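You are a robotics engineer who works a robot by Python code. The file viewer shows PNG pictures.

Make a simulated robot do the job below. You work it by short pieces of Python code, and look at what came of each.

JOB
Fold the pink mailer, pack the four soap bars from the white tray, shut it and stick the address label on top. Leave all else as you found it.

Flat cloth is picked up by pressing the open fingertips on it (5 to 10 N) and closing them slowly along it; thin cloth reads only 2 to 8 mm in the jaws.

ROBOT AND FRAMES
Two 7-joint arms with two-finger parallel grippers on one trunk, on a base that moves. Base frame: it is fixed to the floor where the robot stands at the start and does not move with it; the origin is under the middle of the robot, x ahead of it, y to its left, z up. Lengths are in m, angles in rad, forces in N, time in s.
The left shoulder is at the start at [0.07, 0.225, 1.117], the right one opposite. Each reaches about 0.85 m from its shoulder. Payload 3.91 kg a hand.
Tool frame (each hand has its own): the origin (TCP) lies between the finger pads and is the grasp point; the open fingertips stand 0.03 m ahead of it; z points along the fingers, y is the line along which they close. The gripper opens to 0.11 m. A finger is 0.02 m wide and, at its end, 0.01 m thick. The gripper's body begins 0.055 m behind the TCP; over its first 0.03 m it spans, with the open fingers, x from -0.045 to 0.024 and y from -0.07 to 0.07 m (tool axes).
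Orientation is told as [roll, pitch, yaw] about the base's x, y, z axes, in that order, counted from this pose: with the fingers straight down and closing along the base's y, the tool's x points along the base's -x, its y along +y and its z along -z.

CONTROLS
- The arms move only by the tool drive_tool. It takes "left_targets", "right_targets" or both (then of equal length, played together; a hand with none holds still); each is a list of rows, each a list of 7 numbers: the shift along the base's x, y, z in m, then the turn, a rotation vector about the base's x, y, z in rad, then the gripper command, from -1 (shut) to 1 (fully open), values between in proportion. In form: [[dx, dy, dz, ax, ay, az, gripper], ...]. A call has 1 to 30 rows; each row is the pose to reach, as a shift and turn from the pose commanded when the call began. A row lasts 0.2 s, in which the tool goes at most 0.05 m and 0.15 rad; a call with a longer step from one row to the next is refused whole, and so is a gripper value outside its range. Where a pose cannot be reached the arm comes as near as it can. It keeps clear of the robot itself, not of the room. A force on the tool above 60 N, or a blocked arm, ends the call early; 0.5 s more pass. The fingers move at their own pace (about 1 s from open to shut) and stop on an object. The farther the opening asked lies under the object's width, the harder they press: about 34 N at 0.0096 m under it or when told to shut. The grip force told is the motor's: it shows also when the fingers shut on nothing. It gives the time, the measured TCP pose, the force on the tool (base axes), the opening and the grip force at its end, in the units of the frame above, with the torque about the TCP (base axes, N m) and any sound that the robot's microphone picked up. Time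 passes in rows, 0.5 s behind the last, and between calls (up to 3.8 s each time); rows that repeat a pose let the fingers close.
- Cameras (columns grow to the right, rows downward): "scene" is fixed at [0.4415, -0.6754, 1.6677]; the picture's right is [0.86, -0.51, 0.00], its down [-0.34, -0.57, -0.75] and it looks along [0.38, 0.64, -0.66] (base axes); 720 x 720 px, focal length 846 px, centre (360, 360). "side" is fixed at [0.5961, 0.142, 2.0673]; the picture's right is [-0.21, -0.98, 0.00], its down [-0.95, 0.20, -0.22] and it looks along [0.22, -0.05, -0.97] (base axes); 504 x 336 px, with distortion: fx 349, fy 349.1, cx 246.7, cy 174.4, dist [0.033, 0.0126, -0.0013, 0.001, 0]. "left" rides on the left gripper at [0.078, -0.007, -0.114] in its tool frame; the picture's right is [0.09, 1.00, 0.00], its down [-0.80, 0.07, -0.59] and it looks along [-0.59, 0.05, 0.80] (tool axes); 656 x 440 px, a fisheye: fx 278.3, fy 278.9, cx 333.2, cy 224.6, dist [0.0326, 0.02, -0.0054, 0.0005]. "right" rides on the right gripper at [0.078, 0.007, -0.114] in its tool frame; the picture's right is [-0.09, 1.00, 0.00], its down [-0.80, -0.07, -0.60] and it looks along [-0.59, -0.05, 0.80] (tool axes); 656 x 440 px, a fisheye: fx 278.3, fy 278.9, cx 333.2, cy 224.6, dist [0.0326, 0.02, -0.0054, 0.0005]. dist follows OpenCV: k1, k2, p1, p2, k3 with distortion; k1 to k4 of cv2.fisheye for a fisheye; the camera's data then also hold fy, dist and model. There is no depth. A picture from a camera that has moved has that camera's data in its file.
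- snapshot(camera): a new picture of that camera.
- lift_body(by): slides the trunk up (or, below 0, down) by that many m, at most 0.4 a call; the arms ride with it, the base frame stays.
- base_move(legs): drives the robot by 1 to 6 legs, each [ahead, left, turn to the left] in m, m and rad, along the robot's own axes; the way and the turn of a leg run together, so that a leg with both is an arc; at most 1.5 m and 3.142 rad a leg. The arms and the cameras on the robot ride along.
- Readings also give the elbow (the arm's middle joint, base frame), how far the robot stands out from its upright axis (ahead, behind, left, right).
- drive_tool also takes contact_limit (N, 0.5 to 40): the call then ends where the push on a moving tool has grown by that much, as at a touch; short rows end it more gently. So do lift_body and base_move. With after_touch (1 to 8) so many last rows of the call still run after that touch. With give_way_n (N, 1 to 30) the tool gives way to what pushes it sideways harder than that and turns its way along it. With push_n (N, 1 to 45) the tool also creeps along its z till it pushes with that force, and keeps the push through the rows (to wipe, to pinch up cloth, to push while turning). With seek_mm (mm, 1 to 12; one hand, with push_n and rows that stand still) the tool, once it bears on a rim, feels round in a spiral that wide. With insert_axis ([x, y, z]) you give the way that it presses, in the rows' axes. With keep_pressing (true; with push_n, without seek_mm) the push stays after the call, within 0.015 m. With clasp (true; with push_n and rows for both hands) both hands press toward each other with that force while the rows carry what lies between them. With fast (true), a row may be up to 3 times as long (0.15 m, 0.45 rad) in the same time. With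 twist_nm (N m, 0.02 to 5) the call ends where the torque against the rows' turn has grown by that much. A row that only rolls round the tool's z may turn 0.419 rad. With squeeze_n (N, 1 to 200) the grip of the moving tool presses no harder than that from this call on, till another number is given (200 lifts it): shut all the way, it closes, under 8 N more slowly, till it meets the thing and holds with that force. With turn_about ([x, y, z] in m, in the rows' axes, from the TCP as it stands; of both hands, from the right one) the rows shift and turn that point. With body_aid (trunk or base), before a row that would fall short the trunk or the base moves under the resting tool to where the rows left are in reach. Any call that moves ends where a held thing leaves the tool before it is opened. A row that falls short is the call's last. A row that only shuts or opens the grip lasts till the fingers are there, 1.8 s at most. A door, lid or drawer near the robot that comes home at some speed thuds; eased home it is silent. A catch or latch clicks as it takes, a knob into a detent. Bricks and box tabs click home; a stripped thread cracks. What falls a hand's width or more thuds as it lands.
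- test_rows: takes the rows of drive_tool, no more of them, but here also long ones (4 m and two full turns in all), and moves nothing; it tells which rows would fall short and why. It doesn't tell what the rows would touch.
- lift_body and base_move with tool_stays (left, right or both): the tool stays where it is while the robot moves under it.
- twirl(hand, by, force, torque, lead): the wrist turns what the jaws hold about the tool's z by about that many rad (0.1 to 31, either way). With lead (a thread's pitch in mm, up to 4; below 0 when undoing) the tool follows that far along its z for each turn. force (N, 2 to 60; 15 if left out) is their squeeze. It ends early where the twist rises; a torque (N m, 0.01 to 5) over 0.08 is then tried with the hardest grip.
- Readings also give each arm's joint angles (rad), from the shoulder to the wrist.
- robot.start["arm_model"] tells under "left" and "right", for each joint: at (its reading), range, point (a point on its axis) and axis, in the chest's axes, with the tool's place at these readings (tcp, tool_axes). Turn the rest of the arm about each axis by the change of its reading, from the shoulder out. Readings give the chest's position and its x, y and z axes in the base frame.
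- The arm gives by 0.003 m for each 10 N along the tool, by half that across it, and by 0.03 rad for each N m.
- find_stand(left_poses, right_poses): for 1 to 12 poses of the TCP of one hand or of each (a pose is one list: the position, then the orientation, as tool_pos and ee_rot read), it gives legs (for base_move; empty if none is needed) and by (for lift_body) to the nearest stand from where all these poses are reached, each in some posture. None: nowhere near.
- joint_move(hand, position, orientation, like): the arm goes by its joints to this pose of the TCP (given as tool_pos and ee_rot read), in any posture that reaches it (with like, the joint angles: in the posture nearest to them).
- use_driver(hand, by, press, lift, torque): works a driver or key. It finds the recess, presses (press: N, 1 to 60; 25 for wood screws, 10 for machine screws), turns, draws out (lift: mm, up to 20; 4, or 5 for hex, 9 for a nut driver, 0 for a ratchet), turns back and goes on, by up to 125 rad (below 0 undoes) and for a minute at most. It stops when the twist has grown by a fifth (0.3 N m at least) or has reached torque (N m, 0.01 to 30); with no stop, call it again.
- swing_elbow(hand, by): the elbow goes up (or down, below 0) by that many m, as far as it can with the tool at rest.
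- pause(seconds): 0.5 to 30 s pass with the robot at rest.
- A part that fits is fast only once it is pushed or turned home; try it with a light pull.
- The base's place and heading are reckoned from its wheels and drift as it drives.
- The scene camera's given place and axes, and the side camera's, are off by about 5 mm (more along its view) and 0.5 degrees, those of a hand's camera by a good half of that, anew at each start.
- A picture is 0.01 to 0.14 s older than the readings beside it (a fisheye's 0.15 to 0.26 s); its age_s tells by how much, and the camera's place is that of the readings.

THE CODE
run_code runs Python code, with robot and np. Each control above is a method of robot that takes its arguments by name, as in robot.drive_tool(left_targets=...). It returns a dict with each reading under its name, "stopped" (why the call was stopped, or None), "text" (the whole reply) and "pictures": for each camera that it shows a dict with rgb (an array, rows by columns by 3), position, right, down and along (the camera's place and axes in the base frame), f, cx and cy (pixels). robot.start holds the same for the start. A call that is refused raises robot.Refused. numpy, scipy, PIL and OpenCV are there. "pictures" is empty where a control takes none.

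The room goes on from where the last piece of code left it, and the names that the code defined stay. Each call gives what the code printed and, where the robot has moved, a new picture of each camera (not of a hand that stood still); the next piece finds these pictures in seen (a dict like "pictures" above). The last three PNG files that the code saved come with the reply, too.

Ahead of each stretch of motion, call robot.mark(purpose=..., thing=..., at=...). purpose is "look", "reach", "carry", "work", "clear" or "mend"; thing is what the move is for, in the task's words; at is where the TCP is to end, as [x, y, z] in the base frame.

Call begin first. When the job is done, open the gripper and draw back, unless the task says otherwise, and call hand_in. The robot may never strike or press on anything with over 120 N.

Request:
begin()

```text
The code runs in /workdir/runs/start0.
clock: 0.0
left_tool_pos: [0.5118, 0.0193, 1.1372]
left_ee_rot: [0.0, 0.0, 0.001]
left_ft_force: [0.0, -0.4, 0.1]
left_ft_torque: [-0.01, -0.02, -0.02]
left_gripper_width: 0.1101
left_grasp_force: 0.0
left_joint angles: [2.527, -0.094, -2.267, 1.129, -1.463, 1.162, 2.489]
left_elbow: [0.2518, 0.1802, 1.3509]
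right_tool_pos: [0.3711, -0.354, 1.1331]
right_ee_rot: [0.002, 0.0, -0.001]
right_ft_force: [-0.3, -0.1, 0.2]
right_ft_torque: [0.03, 0.01, 0.03]
right_gripper_width: 0.11
right_grasp_force: 0.2
right_joint angles: [0.082, 2.525, 0.25, 1.904, -1.464, 0.998, 2.051]
right_elbow: [0.0703, -0.3945, 1.367]
trunk travel left (down, up): [-0.612, 0.328]
robot x, y, heading: [-0.0014, 0.0017, 0.002]
stands out: [0.564, 0.265, 0.285, 0.473]
chest position: [0.0043, -0.0019, 1.1158]
chest axes: [[1.0, 0.0, -0.0034], [0.0, 1.0, 0.0016], [0.0034, -0.0016, 1.0]]
at 0 s; pictures: scene, right, left, side
```

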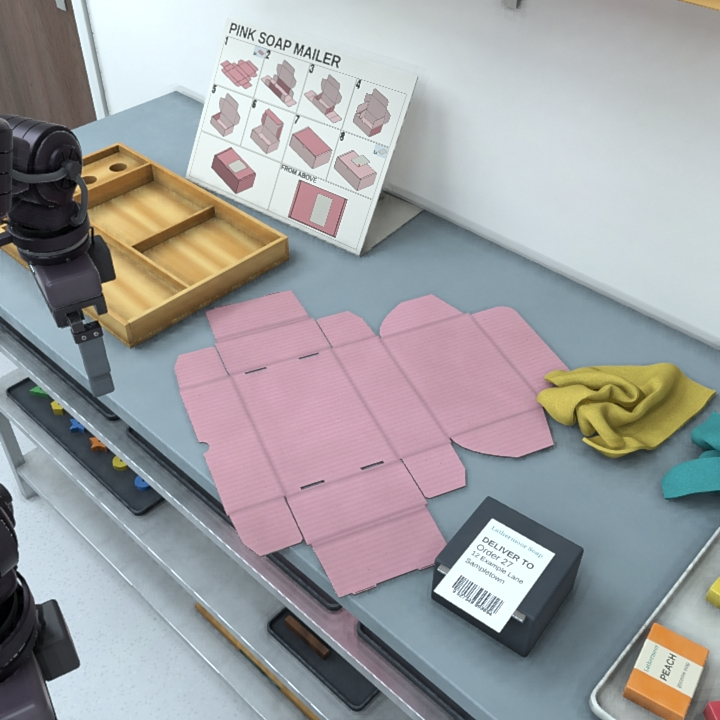

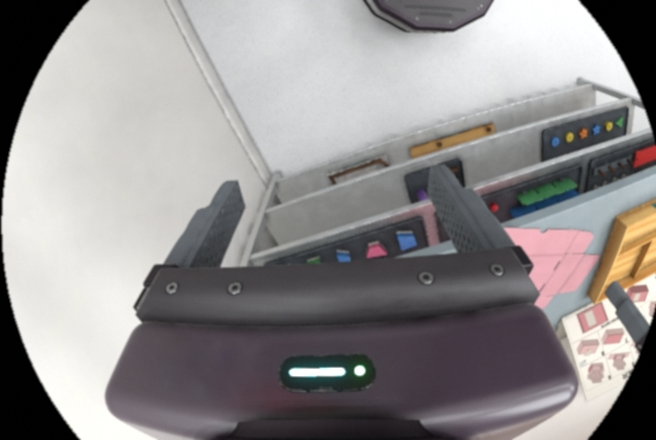

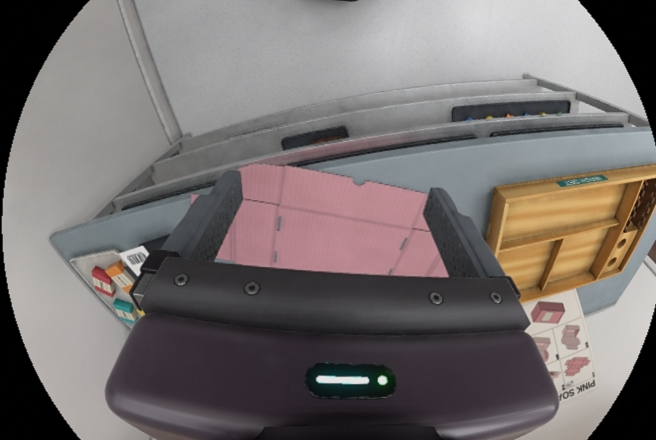

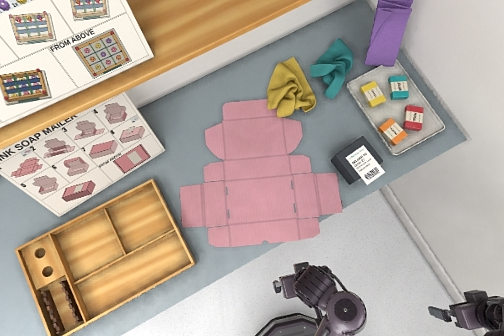

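```python
import cv2, os
from PIL import Image
print(robot.start.keys())
for k,v in robot.start['pictures'].items():
    print(k,{a:(b if a!='rgb' else b.shape) for a,b in v.items()})
print(robot.start['arm_model'])
def crop(img,x0,y0,x1,y1,s,name):
    c=img[y0:y1,x0:x1]
    c=cv2.resize(c,None,fx=s,fy=s,interpolation=cv2.INTER_CUBIC)
    Image.fromarray(c).save(name)
P0=robot.start['pictures']
crop(P0['scene']['rgb'],180,10,430,260,4,'a.png')
crop(P0['scene']['rgb'],160,270,600,620,2.6,'b.png')
crop(P0['side']['rgb'],160,30,460,260,4,'c.png')
print(os.getcwd())
```

```text
dict_keys(['stopped', 'text', 'clock', 'left_tool_pos', 'left_ee_rot', 'left_ft_force', 'left_ft_torque', 'left_gripper_width', 'left_grasp_force', 'left_joint angles', 'left_elbow', 'right_tool_pos', 'right_ee_rot', 'right_ft_force', 'right_ft_torque', 'right_gripper_width', 'right_grasp_force', 'right_joint angles', 'right_elbow', 'trunk travel left (down, up)', 'robot x, y, heading', 'stands out', 'chest position', 'chest axes', 'pictures', 'arm_model'])
scene {'position': array([ 0.4415, -0.6754,  1.6677]), 'right': array([ 0.8623, -0.5064,  0.    ]), 'down': array([-0.3365, -0.573 , -0.7473]), 'along': array([ 0.3785,  0.6444, -0.6645]), 'f': 845.6, 'cx': 360.0, 'cy': 360.0, 'age_s': 0.031, 'rgb': (720, 720, 3)}
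right {'position': array([ 0.2921, -0.3477,  1.2469]), 'right': array([8.820e-02, 9.961e-01, 4.000e-04]), 'down': array([ 0.8013, -0.0712,  0.5939]), 'along': array([ 0.5916, -0.0521, -0.8045]), 'f': 278.3, 'cx': 333.2, 'cy': 224.6, 'fy': 278.9, 'dist': array([ 0.0326,  0.02  , -0.0054,  0.0005]), 'model': 'fisheye', 'age_s': 0.207, 'rgb': (440, 656, 3)}
left {'position': array([0.4344, 0.0122, 1.2508]), 'right': array([-8.730e-02,  9.961e-01,  4.000e-04]), 'down': array([0.8014, 0.07  , 0.5941]), 'along': array([ 0.5917,  0.0522, -0.8044]), 'f': 278.3, 'cx': 333.2, 'cy': 224.6, 'fy': 278.9, 'dist': array([ 0.0326,  0.02  , -0.0054,  0.0005]), 'model': 'fisheye', 'age_s': 0.237, 'rgb': (440, 656, 3)}
side {'position': array([0.5961, 0.142 , 2.0673]), 'right': array([-0.2075, -0.9782,  0.    ]), 'down': array([-0.9532,  0.2022, -0.2247]), 'along': array([ 0.2198, -0.0466, -0.9744]), 'f': 349.0, 'cx': 246.7, 'cy': 174.4, 'fy': 349.1, 'dist': array([ 0.033 ,  0.0126, -0.0013,  0.001 ,  0.    ]), 'model': 'radial', 'age_s': 0.03, 'rgb': (336, 504, 3)}
{'left': {'at': [2.52654, -0.0939, -2.26788, 1.12923, -1.46259, 1.16239, 2.48954], 'range': [[-1.15192, 2.96706], [-0.40143, 2.56563], [-2.56563, 2.56563], [0.03491, 2.51327], [-1.46608, 1.46608], [-2.00713, 2.00713], [-3.00197, 3.00197]], 'point': [[0.0662, 0.1567, 0.0002], [0.0662, 0.2267, 0.0001], [0.1177, 0.2184, 0.0734], [0.2474, 0.1837, 0.2361], [0.4481, -0.0195, 0.244], [0.503, 0.0222, 0.2144], [0.5033, 0.022, 0.1594]], 'axis': [[0.0, -1.0, 0.0016], [-0.8187, 0.0009, 0.5742], [-0.5717, 0.0924, -0.8152], [0.6623, 0.6385, -0.3921], [-0.3099, -0.243, -0.9192], [-0.6067, 0.7949, -0.0056], [-0.0063, 0.0023, 1.0]], 'slides': [False, False, False, False, False, False, False], 'tcp': [0.5041, 0.0217, 0.0244], 'tool_axes': [[-1.0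, 0.0002, -0.0063], [0.0002, 1.0, -0.0023], [0.0063, -0.0023, -1.0]]}, 'right': {'at': [0.08273, 2.52514, 0.24906, 1.90363, -1.46398, 0.9978, 2.05006], 'range': [[-1.15192, 2.96706], [-0.40143, 2.56563], [-2.56563, 2.56563], [0.03491, 2.51327], [-1.46608, 1.46608], [-2.00713, 2.00713], [-3.00197, 3.00197]], 'point': [[0.0662, -0.1533, 0.0007], [0.0662, -0.2233, 0.0008], [0.0599, -0.2752, 0.074], [0.0642, -0.3923, 0.2494], [0.3325, -0.2939, 0.2511], [0.3617, -0.3499, 0.2107], [0.3621, -0.35, 0.1557]], 'axis': [[0.0, -1.0, 0.0016], [-0.9963, -0.0001, -0.0861], [-0.0702, -0.5768, 0.8139], [-0.2938, 0.7916, 0.5357], [0.2451, -0.4793, 0.8427], [0.8874, 0.4611, 0.0041], [0.0058, -0.0021, -1.0]], 'slides': [False, False, False, False, False, False, False], 'tcp': [0.3628, -0.3503, 0.0207], 'tool_axes': [[-1.0, 0.0001, -0.0058], [0.0001, 1.0, -0.0021], [0.0058, -0.0021, -1.0]]}}
/workdir/runs/start0
at 0 s; pictures: a.png, b.png, c.png
```

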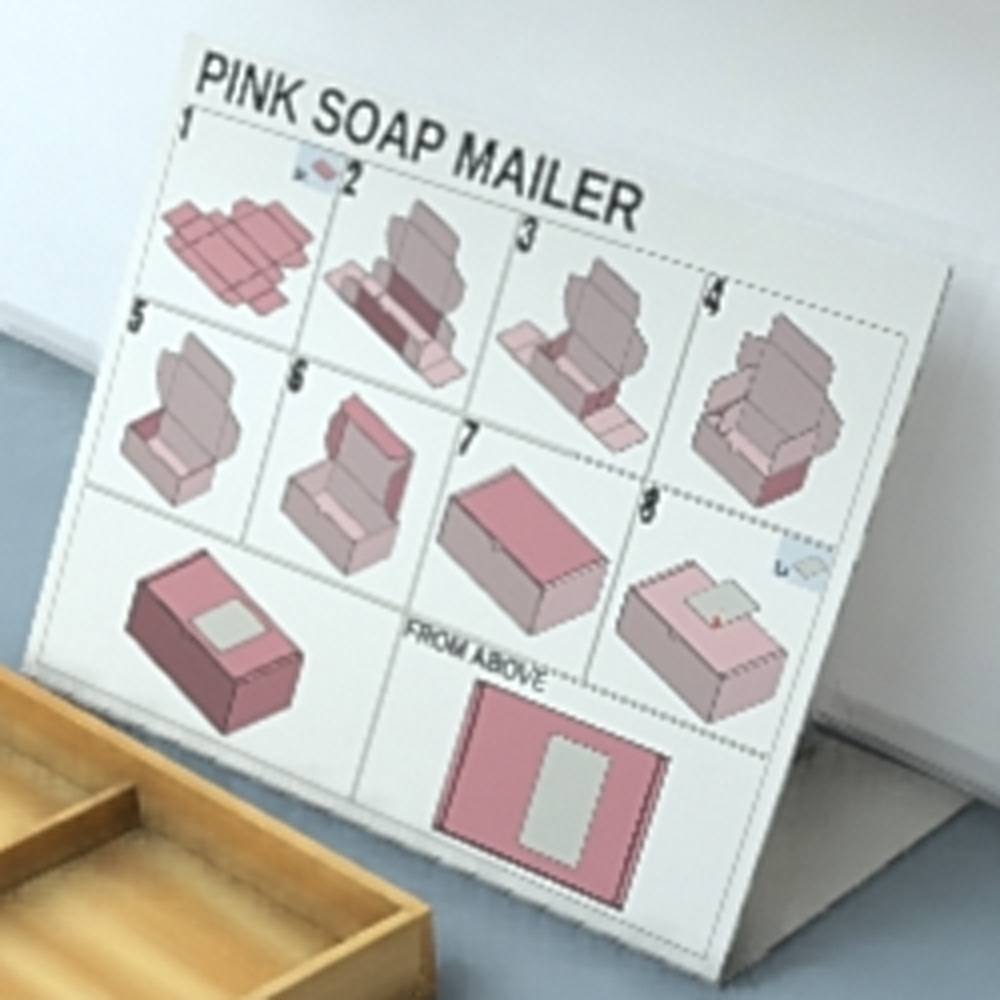

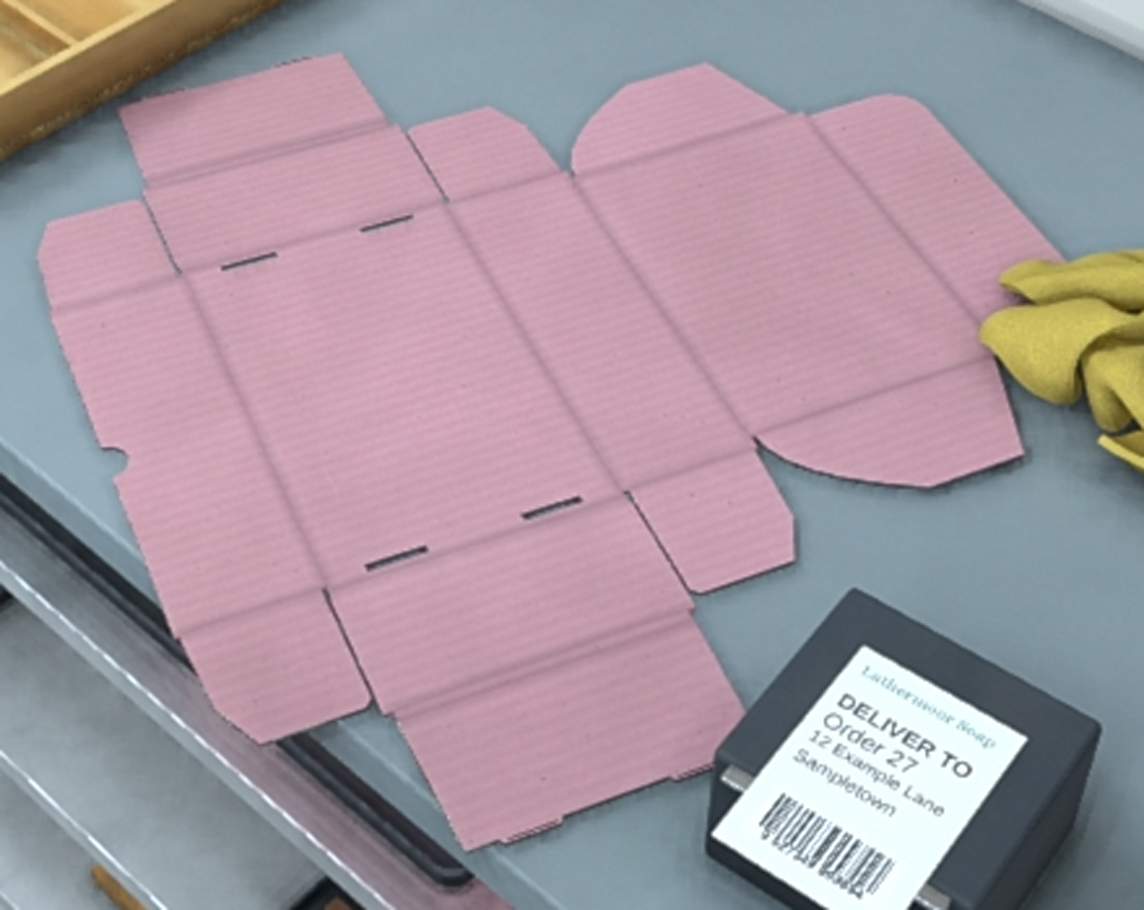

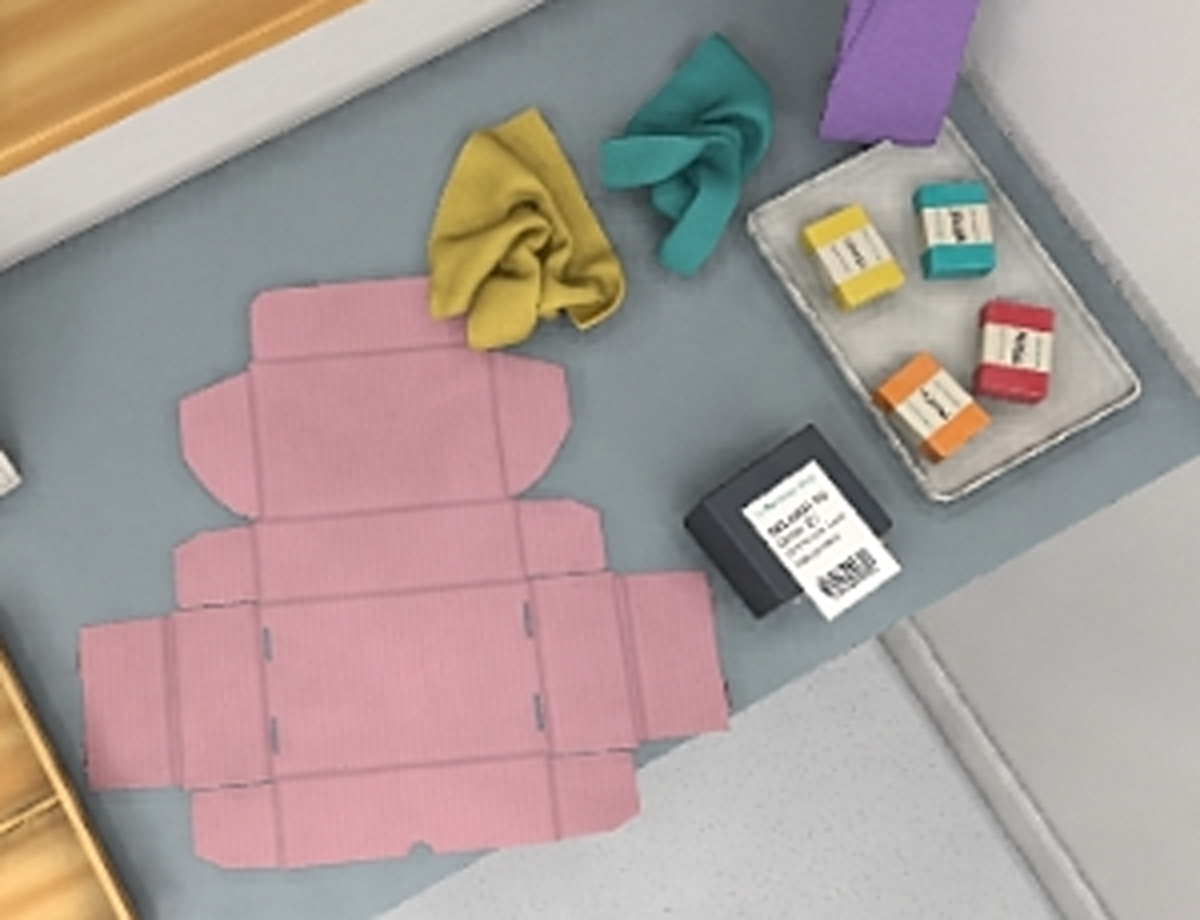

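```python
from scipy.spatial.transform import Rotation as Rot
from scipy.optimize import least_squares
np.set_printoptions(precision=4,suppress=True,linewidth=160)
def camR(c): 
    R=np.array([c['right'],c['down'],c['along']],float)
    U,S,Vt=np.linalg.svd(R); return U@Vt
def ray(c,uv):
    uv=np.atleast_2d(np.array(uv,float))
    K=np.array([[c['f'],0,c['cx']],[0,c.get('fy',c['f']),c['cy']],[0,0,1]])
    m=c.get('model')
    if m=='fisheye':
        x=(uv[:,0]-c['cx'])/c['f']; y=(uv[:,1]-c['cy'])/c['fy']; td=np.hypot(x,y); k=c['dist']; t=td.copy()
        for _ in range(20):
            f=t*(1+k[0]*t**2+k[1]*t**4+k[2]*t**6+k[3]*t**8)-td
            df=1+3*k[0]*t**2+5*k[1]*t**4+7*k[2]*t**6+9*k[3]*t**8
            t-=f/df
        s=np.sin(t)/np.maximum(td,1e-9)
        d=np.c_[x*s,y*s,np.cos(t)]
    elif m=='radial':
        n=cv2.undistortPoints(uv.reshape(-1,1,2),K,np.array(c['dist'])).reshape(-1,2); d=np.c_[n,np.ones(len(n))]
    else:
        d=np.c_[(uv[:,0]-c['cx'])/c['f'],(uv[:,1]-c['cy'])/c['f'],np.ones(len(uv))]
    d=d@camR(c); return d/np.linalg.norm(d,axis=1,keepdims=True)
def proj(c,P):
    P=np.atleast_2d(np.array(P,float)); q=(P-c['position'])@camR(c).T; m=c.get('model')
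    if m=='fisheye':
        r=np.hypot(q[:,0],q[:,1]); t=np.arctan2(r,q[:,2]); k=c['dist']
        td=t*(1+k[0]*t**2+k[1]*t**4+k[2]*t**6+k[3]*t**8); s=td/np.maximum(r,1e-9)
        return np.c_[c['cx']+c['f']*q[:,0]*s,c['cy']+c['fy']*q[:,1]*s]
    x=q[:,0]/q[:,2]; y=q[:,1]/q[:,2]
    if m=='radial':
        k1,k2,p1,p2,k3=c['dist']; r2=x*x+y*y; g=1+k1*r2+k2*r2**2+k3*r2**3
        x,y=x*g+2*p1*x*y+p2*(r2+2*x*x), y*g+p1*(r2+2*y*y)+2*p2*x*y
    return np.c_[c['cx']+c['f']*x,c['cy']+c.get('fy',c['f'])*y]
def onz(c,uv,z):
    d=ray(c,uv); t=(z-c['position'][2])/d[:,2]; return c['position']+d*t[:,None]
def tri(*obs):
    A=np.zeros((3,3));b=np.zeros(3)
    for c,uv in obs:
        d=ray(c,uv)[0];M=np.eye(3)-np.outer(d,d);A+=M;b+=M@c['position']
    p=np.linalg.solve(A,b)
    return p,[np.round(proj(c,p)[0]-uv,1) for c,uv in obs]
def un(x,y,x0,y0,s): return np.array([x0+(x+.5)/s-.5,y0+(y+.5)/s-.5])
sb=lambda x,y:un(x,y,160,270,2.6); sc=lambda x,y:un(x,y,160,30,4)
pairs={'slotLF':(sb(249,261),sc(274,736)),'slotLB':(sb(386,223),sc(267,643)),'slotRF':(sb(396,558),sc(540,712)),'slotRB':(sb(552,507),sc(529,618)),
'notch':(sb(128,459),sc(421,842)),'LinF':(sb(120,108),sc(88,788)),'LinB':(sb(341,53),sc(79,630)),'RinF':(sb(466,850),sc(730,729)),
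'lidRwing':(sb(1024,455),sc(565,367)),'lidLwing':(sb(707,63),sc(180,402))}
for k,(a,b) in pairs.items(): print(k,tri((P0['scene'],a),(P0['side'],b)))
crop(P0['scene']['rgb'],200,35,405,200,6,'a.png')
crop(P0['side']['rgb'],0,80,180,230,6,'b.png')
crop(P0['left']['rgb'],170,140,470,300,4,'c.png')
```

```text
slotLF (array([0.756 , 0.1737, 0.8524]), [array([-6.7,  1.8]), array([ 0.2, -2.8])])
slotLB (array([0.837 , 0.1638, 0.8517]), [array([-5.7,  1.7]), array([ 0.2, -2.5])])
slotRF (array([ 0.7266, -0.0569,  0.8562]), [array([-6.5,  1.9]), array([ 0.1, -2.4])])
slotRB (array([ 0.8085, -0.0672,  0.856 ]), [array([-5.3,  1.7]), array([ 0.2, -2. ])])
notch (array([0.6408, 0.0689, 0.8546]), [array([-7.3,  1.8]), array([ 0. , -2.8])])
LinF (array([0.7471, 0.3397, 0.8497]), [array([-7.2,  1.7]), array([ 0.2, -3.3])])
LinB (array([0.887 , 0.3245, 0.8465]), [array([-6.9,  2. ]), array([ 0.3, -3.2])])
RinF (array([ 0.6776, -0.2135,  0.8577]), [array([-6.7,  2.1]), array([ 0.1, -2.2])])
lidRwing (array([ 1.0309, -0.1561,  0.8539]), [array([-4.7,  1.7]), array([ 0.4, -1.7])])
lidLwing (array([1.0763, 0.1976, 0.849 ]), [array([-5.5,  2. ]), array([ 0.4, -2.5])])
at 0 s; pictures: a.png, b.png, c.png
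```

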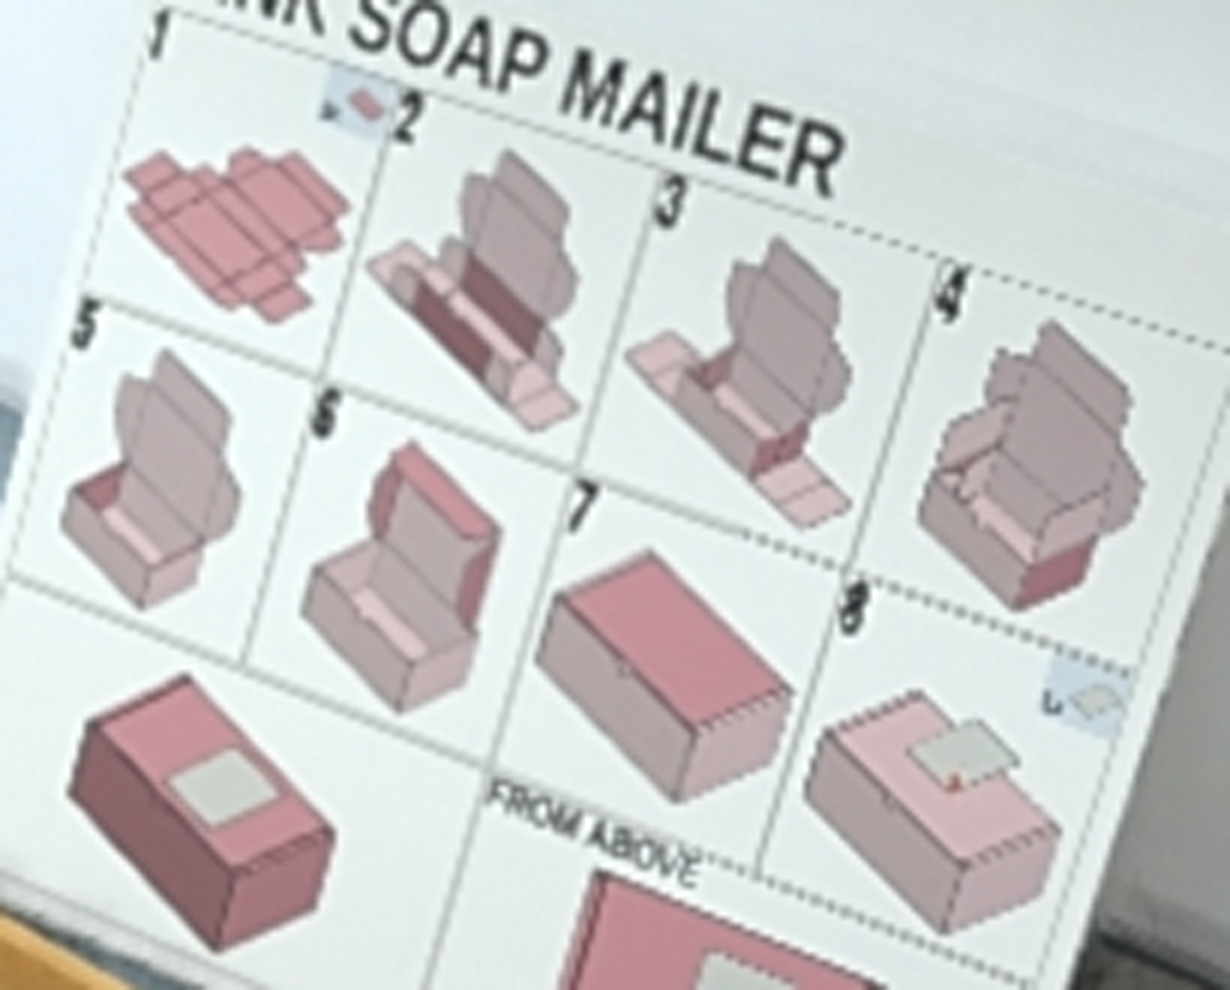

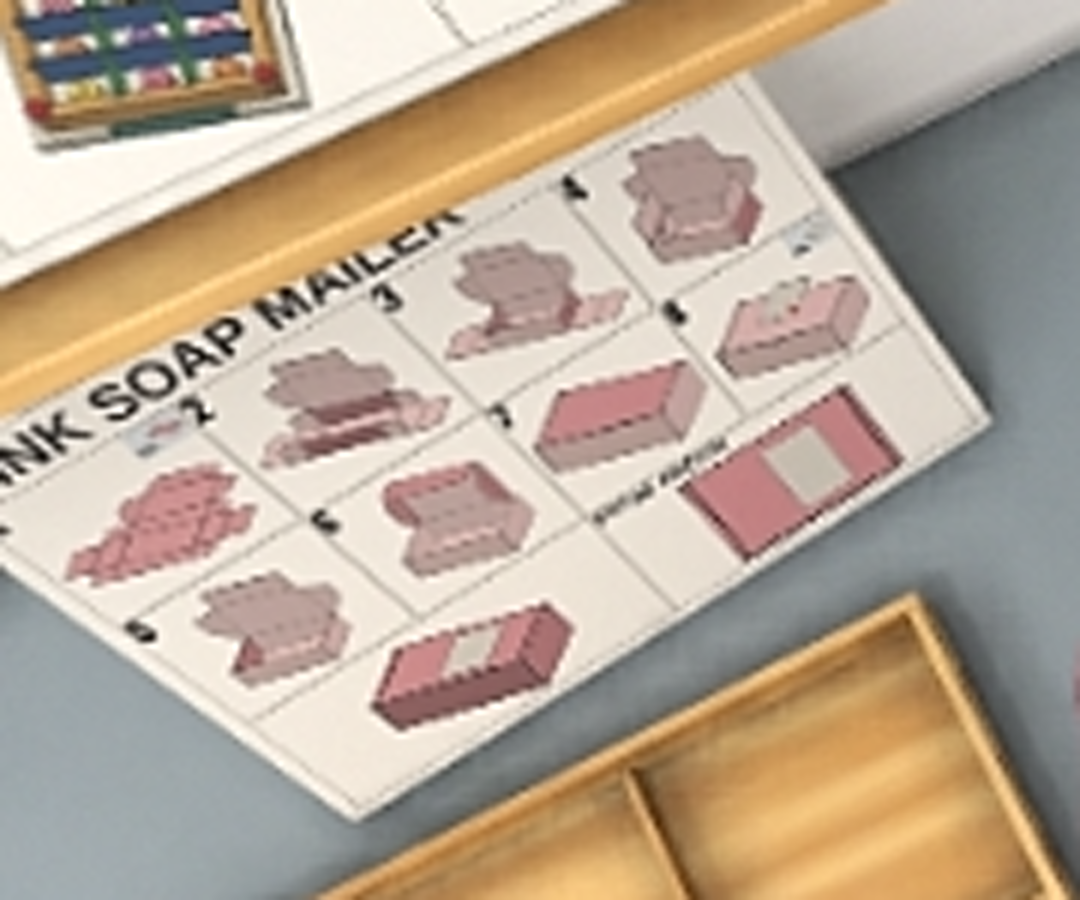

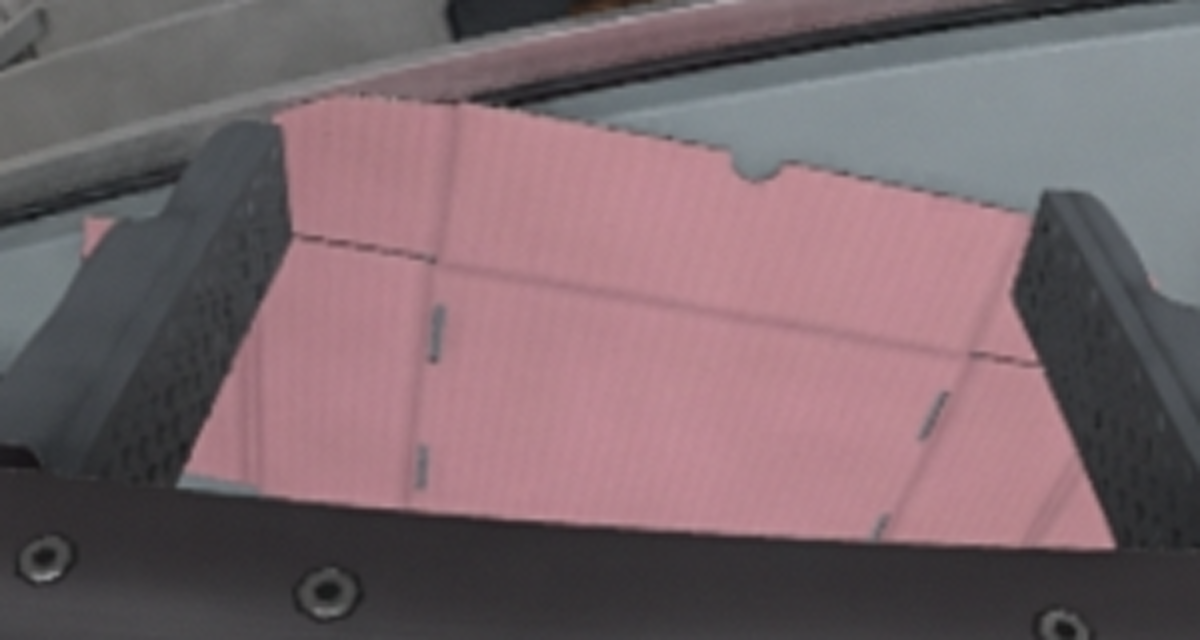

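```python
sl=lambda x,y:un(x,y,170,140,4)
obs={k:{'scene':a,'side':b} for k,(a,b) in pairs.items()}
obs['slotLF']['left']=sl(934,416); obs['slotRF']['left']=sl(437,333); obs['slotRB']['left']=sl(422,467); obs['notch']['left']=sl(757,183); obs['RinF']['left']=sl(85,218)
obs['cRF']={'scene':sb(325,588),'side':sc(553,755),'left':sl(436,261)}
obs['cLF']={'scene':sb(182,273),'side':sc(273,783),'left':sl(971,354)}
obs['cRB']={'scene':sb(626,491),'side':sc(531,579)}
obs['cLB']={'scene':sb(447,202),'side':sc(258,603)}
obs['fR']={'scene':sb(177,637),'side':sc(559,839),'left':sl(461,102)}
crop(P0['right']['rgb'],490,190,656,330,6,'c.png')
def adj(c,p):
    d=dict(c); R=Rot.from_rotvec(p[3:6]).as_matrix()
    d['position']=c['position']+p[:3]
    for k in('right','down','along'): d[k]=R@c[k]
    return d
names=list(obs); cams=['scene','side','left']
def res(x):
    r=[];C={c:adj(P0[c],x[6*i:6*i+6]) for i,c in enumerate(cams)}
    for i,c in enumerate(cams):
        s=0.6 if c=='left' else 1
        r+=list(x[6*i:6*i+3]/(0.004*s))+list(x[6*i+3:6*i+6]/(0.007*s))
    z=x[18]
    for j,n in enumerate(names):
        p=np.r_[x[19+2*j:21+2*j],z]
        for c,uv in obs[n].items(): r+=list((proj(C[c],p)[0]-uv)/0.5)
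    return np.array(r)
x0=np.r_[np.zeros(18),0.853,np.concatenate([onz(P0['scene'],obs[n]['scene'],0.853)[0,:2] for n in names])]
s=least_squares(res,x0); print(s.cost,s.x[:18].reshape(3,6),s.x[18])
cov=np.linalg.inv(s.jac.T@s.jac); print(np.sqrt(np.diag(cov))[18:23])
PT={n:s.x[19+2*j:21+2*j] for j,n in enumerate(names)}
for n in names: print(n,PT[n])
CORR={c:s.x[6*i:6*i+6] for i,c in enumerate(cams)}
ZT=s.x[18]
ctr=(PT['cRF']+PT['cLF']+PT['cRB']+PT['cLB'])/4
v=PT['cLF']-PT['cRF']+PT['cLB']-PT['cRB']; yaw=np.arctan2(-v[0],v[1]); print(ctr,yaw,np.degrees(yaw))
def rect(c,ctr,yaw,z,xr,yr,sc_,name,step=0.02,lab=True):
    # picture: up = +X box, left = +Y box
    H=int((xr[1]-xr[0])*sc_);W=int((yr[1]-yr[0])*sc_)
    X=xr[1]-(np.arange(H)+.5)/sc_;Y=yr[1]-(np.arange(W)+.5)/sc_
    XX,YY=np.meshgrid(X,Y,indexing='ij');cs,sn=np.cos(yaw),np.sin(yaw)
    Pw=np.stack([ctr[0]+cs*XX-sn*YY,ctr[1]+sn*XX+cs*YY,np.full_like(XX,z)],-1).reshape(-1,3)
    uv=proj(c,Pw).reshape(H,W,2).astype(np.float32)
    im=cv2.remap(c['rgb'],uv[...,0],uv[...,1],cv2.INTER_CUBIC).copy()
    for x in np.arange(np.ceil(xr[0]/step)*step,xr[1],step):
        r=int((xr[1]-x)*sc_); cv2.putText(im,'%d'%round(x*1000),(0,r+4),0,0.4,(255,255,0),1)
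        for y in np.arange(np.ceil(yr[0]/step)*step,yr[1],step):
            cv2.circle(im,(int((yr[1]-y)*sc_),r),1,(0,0,255),-1)
    for y in np.arange(np.ceil(yr[0]/step)*step,yr[1],step):
        cv2.putText(im,'%d'%round(y*1000),(int((yr[1]-y)*sc_)-12,12),0,0.35,(255,255,0),1)
    if name: Image.fromarray(im).save(name)
    return im
SC=adj(P0['scene'],CORR['scene']);SD=adj(P0['side'],CORR['side'])
rect(SC,ctr,yaw,ZT,(-0.2,0.42),(-0.32,0.32),2000,'a.png')
rect(SD,(0,0),0,ZT,(0.3,1.4),(-0.9,0.9),750,'b.png',step=0.1);
```

```text
16.72427474044189 [[-0.0028 -0.0021  0.004   0.0077  0.0055  0.0063]
 [ 0.0026 -0.0002 -0.0044  0.0005 -0.004  -0.0075]
 [ 0.0001  0.0008  0.0001  0.0046 -0.0005  0.003 ]] 0.8643499624797952
[0.0039 0.0032 0.0032 0.0035 0.0032]
slotLF [0.7519 0.1749]
slotLB [0.8316 0.165 ]
slotRF [ 0.7235 -0.0532]
slotRB [ 0.8041 -0.0632]
notch [0.6384 0.0729]
LinF [0.743  0.3385]
LinB [0.8807 0.3209]
RinF [ 0.675  -0.2093]
lidRwing [ 1.0238 -0.1525]
lidLwing [1.0678 0.197 ]
cRF [ 0.6861 -0.0529]
cLF [0.7155 0.1838]
cRB [ 0.8402 -0.0728]
cLB [0.8695 0.164 ]
fR [ 0.6145 -0.043 ]
[0.7778 0.0555] -0.12316638973392144 -7.056914309617129
at 0 s; pictures: c.png, a.png, b.png
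```

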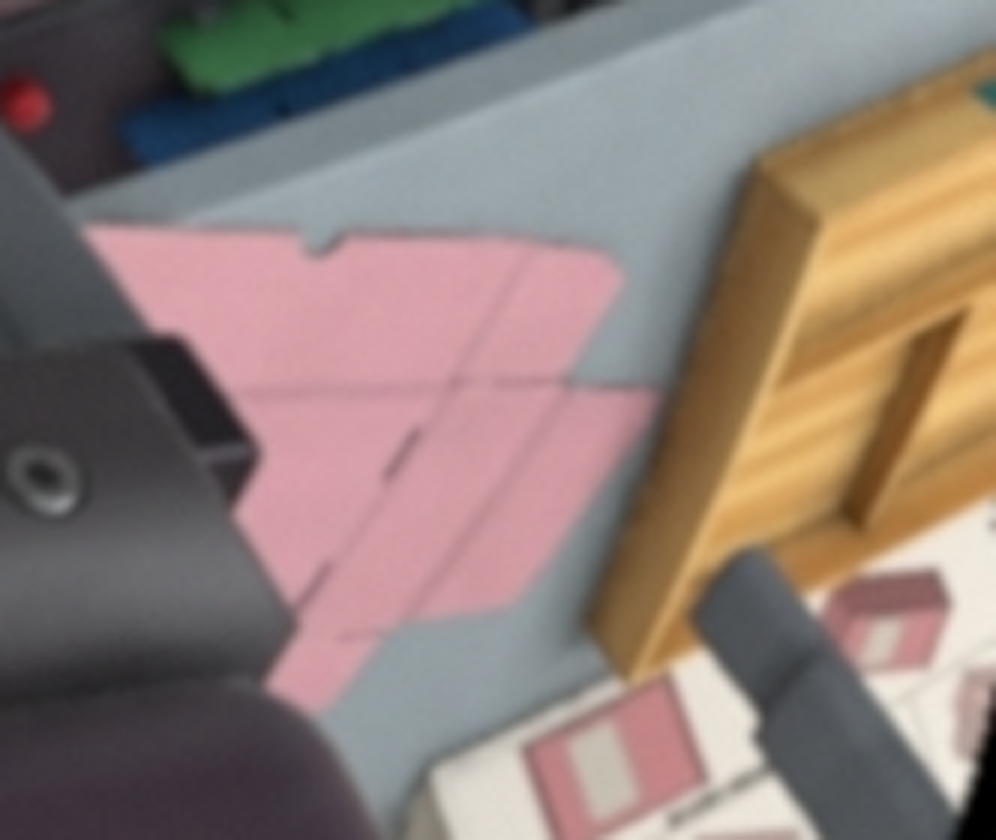

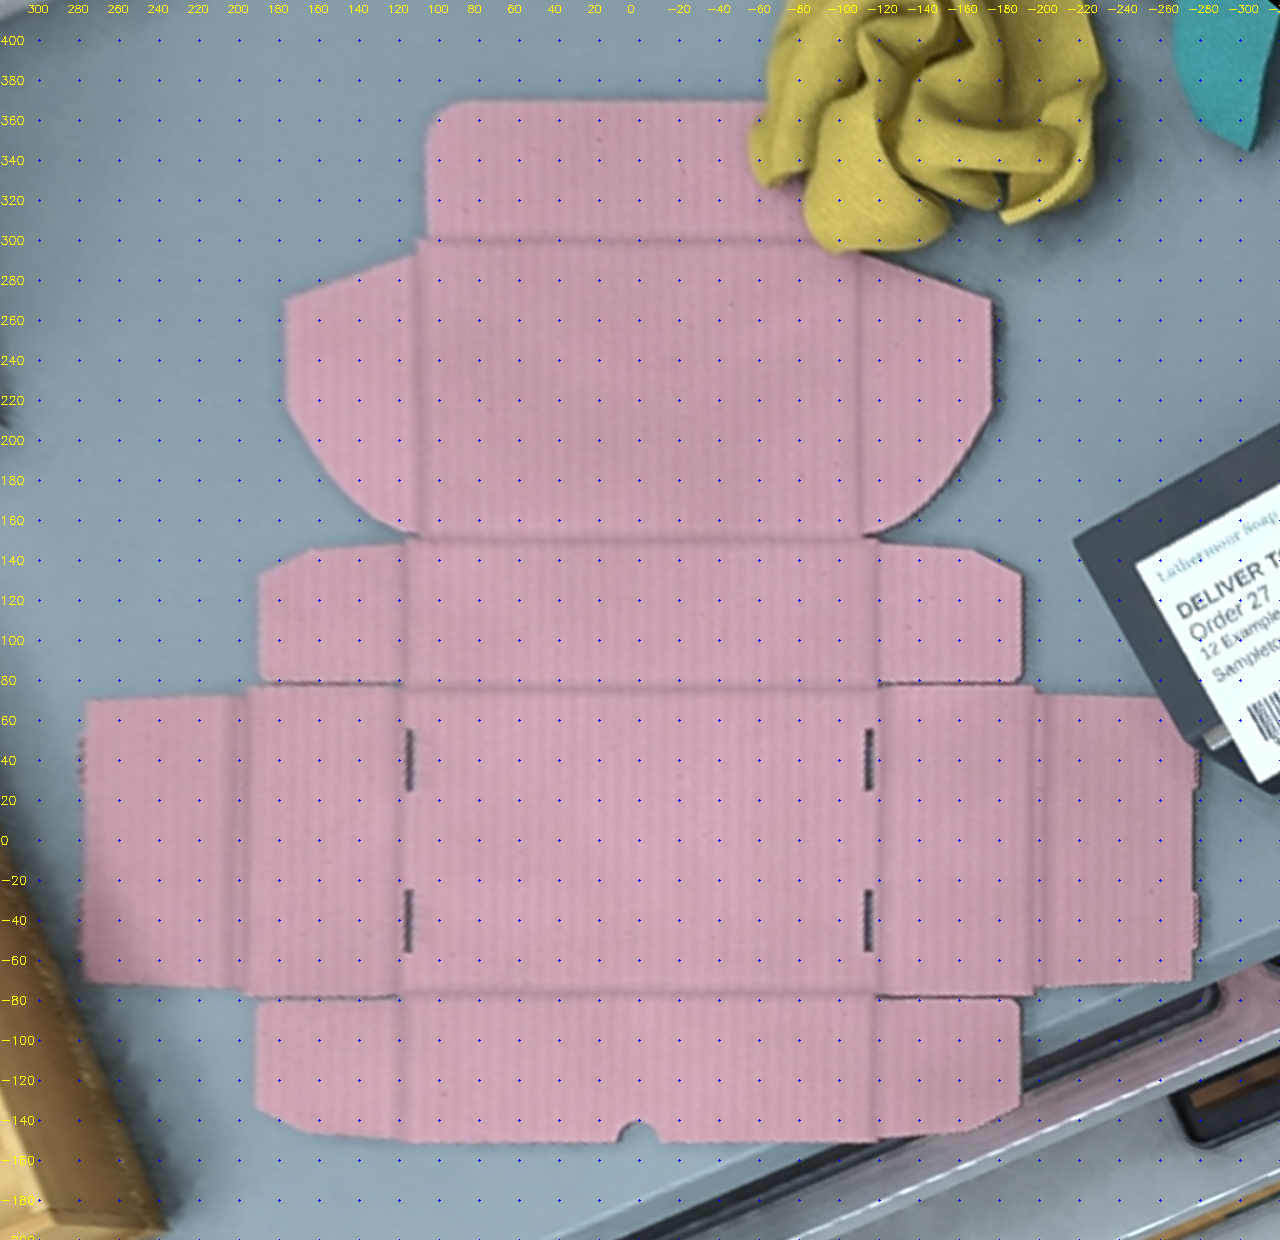

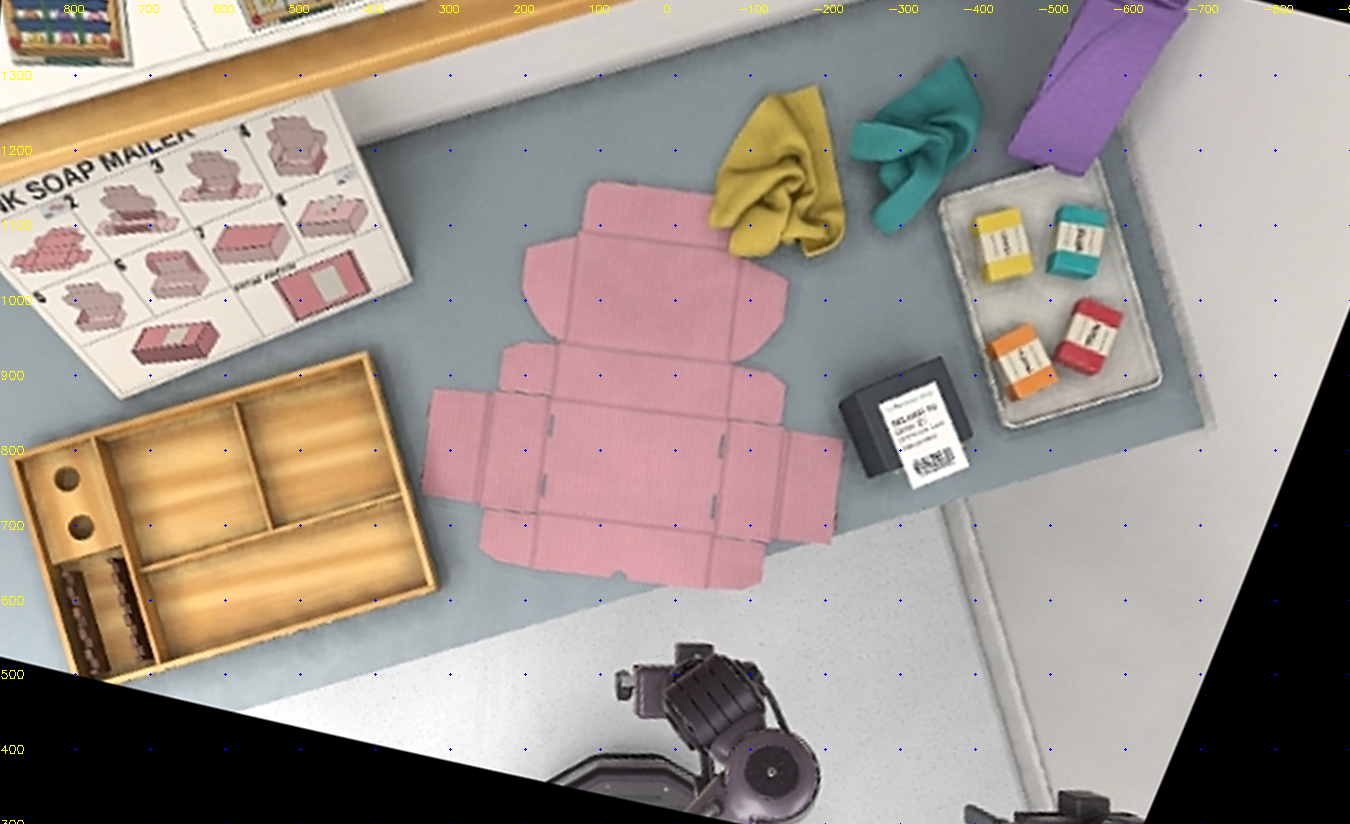

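```python
import time,datetime; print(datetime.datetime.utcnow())
r=robot.snapshot(camera='scene'); print(r.keys(), r['text'])
def snap(cam,n=1):
    cs=[robot.snapshot(camera=cam)['pictures'][cam] for i in range(n)]
    c=dict(cs[-1]); c['rgb']=np.mean([k['rgb'] for k in cs],0).round().astype(np.uint8)
    return adj(c,CORR[cam]) if cam in ('scene','side') else c
SC=snap('scene',6);SD=snap('side',6)
crop(SC['rgb'],0,100,180,420,4,'a.png')
crop(SC['rgb'],400,340,720,720,3.4,'b.png')
crop(SD['rgb'],230,230,504,336,5,'c.png')
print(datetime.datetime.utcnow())
```

```text
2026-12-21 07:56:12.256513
dict_keys(['stopped', 'text', 'taken', 'pictures']) taken
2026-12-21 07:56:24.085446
at 0 s; pictures: a.png, b.png, c.png
```

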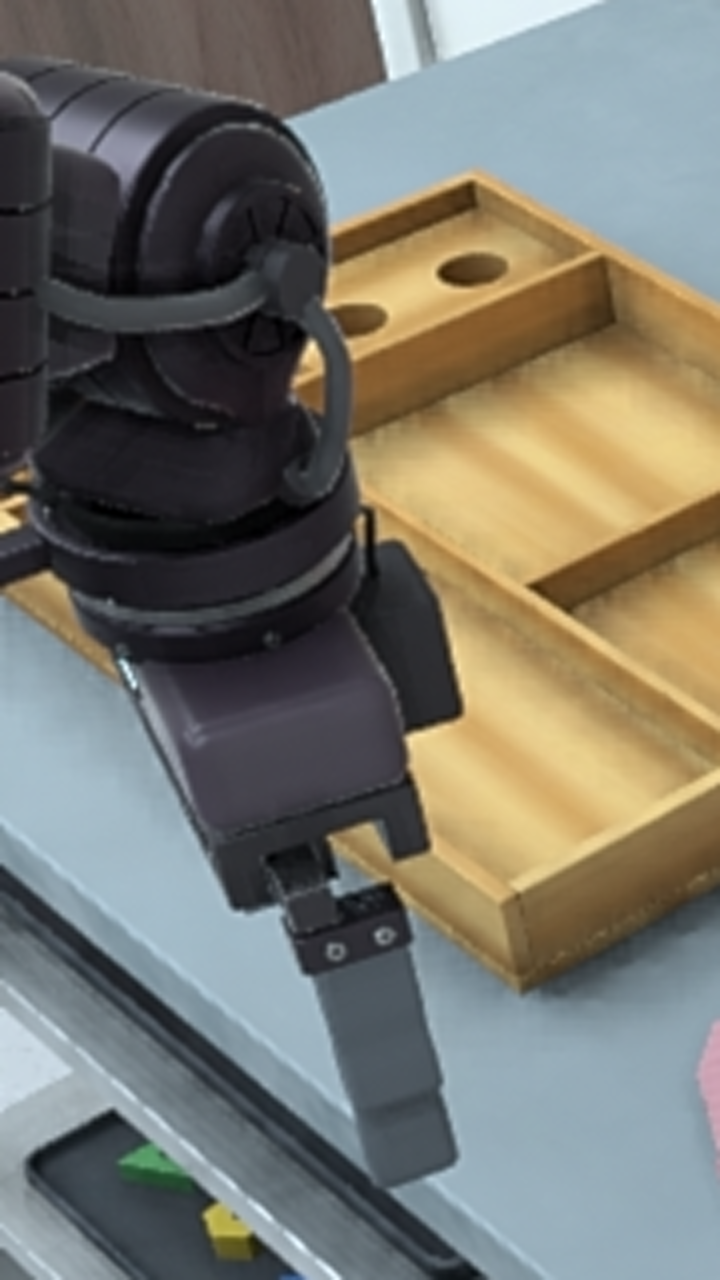

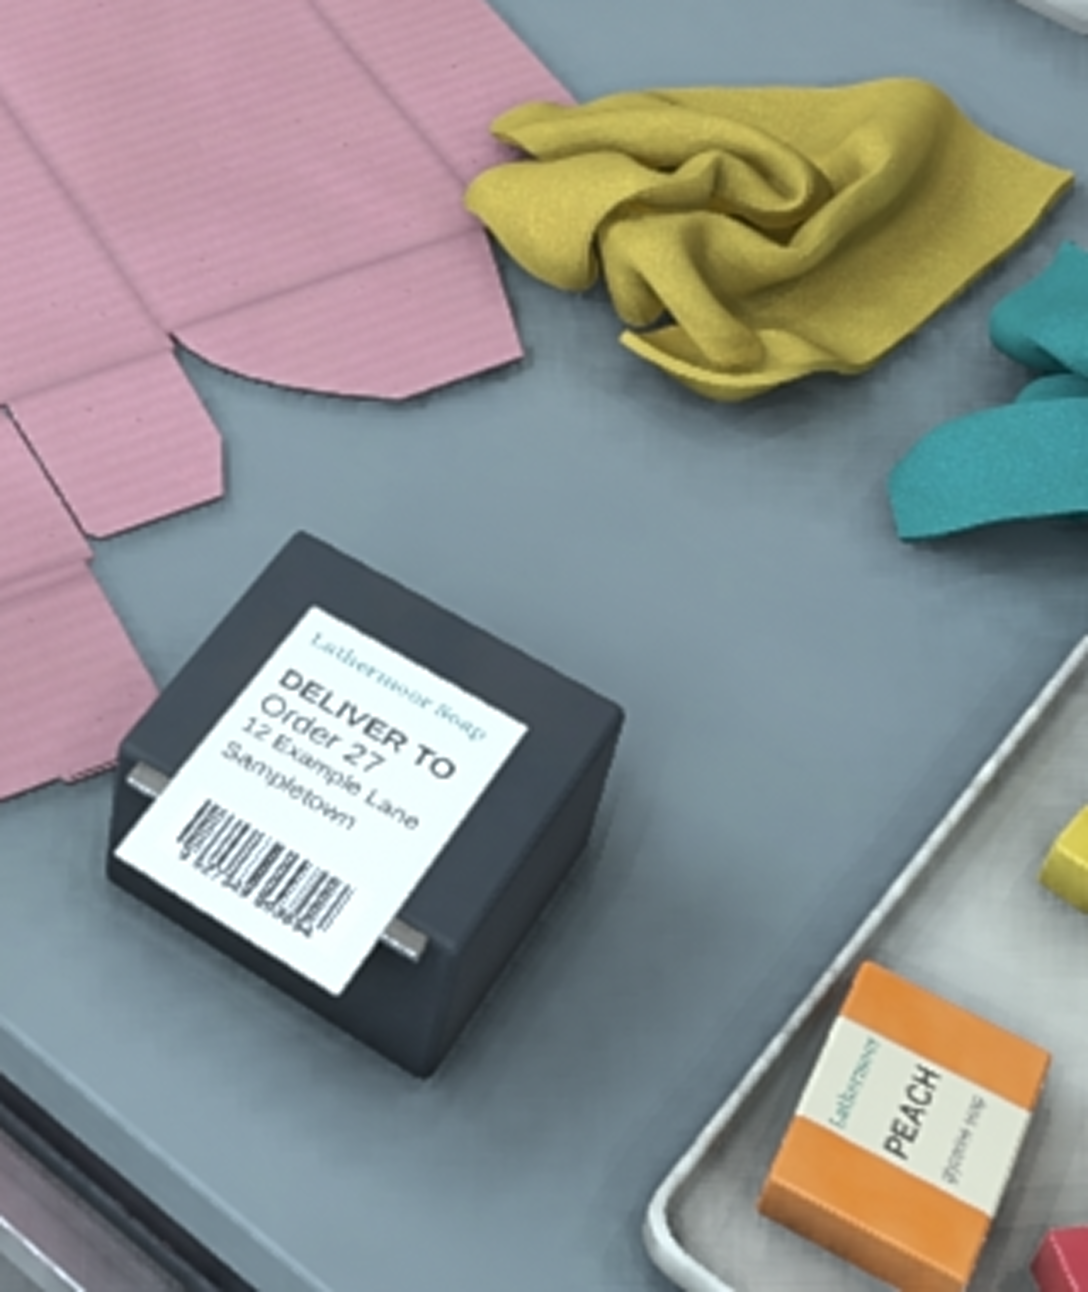

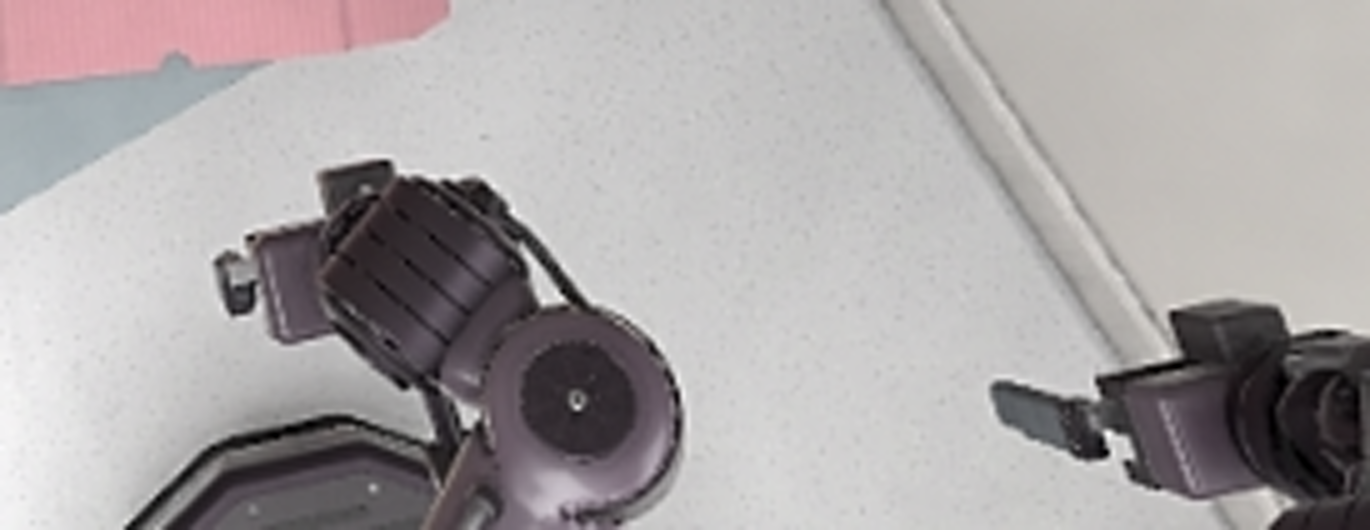

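```python
ZT0=ZT
s2=lambda x,y:un(x,y,400,340,3.4)
crop(SD['rgb'],320,50,470,200,8,'a.png')
crop(SD['rgb'],130,160,270,310,8,'b.png')
print('disp bottom FL,FR',onz(SC,[s2(108,875),s2(427,1078)],ZT))
print('tray bottom corners',onz(SC,[un(522,992,0,100,4),(289,258)],ZT))
print('table edge',onz(SC,[s2(0,1015),s2(333,1290),un(0,820,0,100,4),un(545,1275,0,100,4)],ZT))
print('base', onz(SD,[un(340,416,230,230,5),un(200,455,230,230,5)],0.2))
rect(SC,(0.7,0.05),np.radians(16.3),ZT,(-0.15,0.45),(-0.45,0.40),1500,'c.png');
```

```text
disp bottom FL,FR [[ 0.762  -0.2611  0.8643]
 [ 0.8062 -0.3688  0.8643]]
tray bottom corners [[0.6136 0.3144 0.8643]
 [0.9182 0.402  0.8643]]
table edge [[ 0.7057 -0.2856  0.8643]
 [ 0.7418 -0.4071  0.8643]
 [ 0.4705  0.5196  0.8643]
 [ 0.5728  0.1689  0.8643]]
base [[ 0.2786 -0.045   0.2   ]
 [ 0.273   0.0998  0.2   ]]
at 0 s; pictures: a.png, b.png, c.png
```

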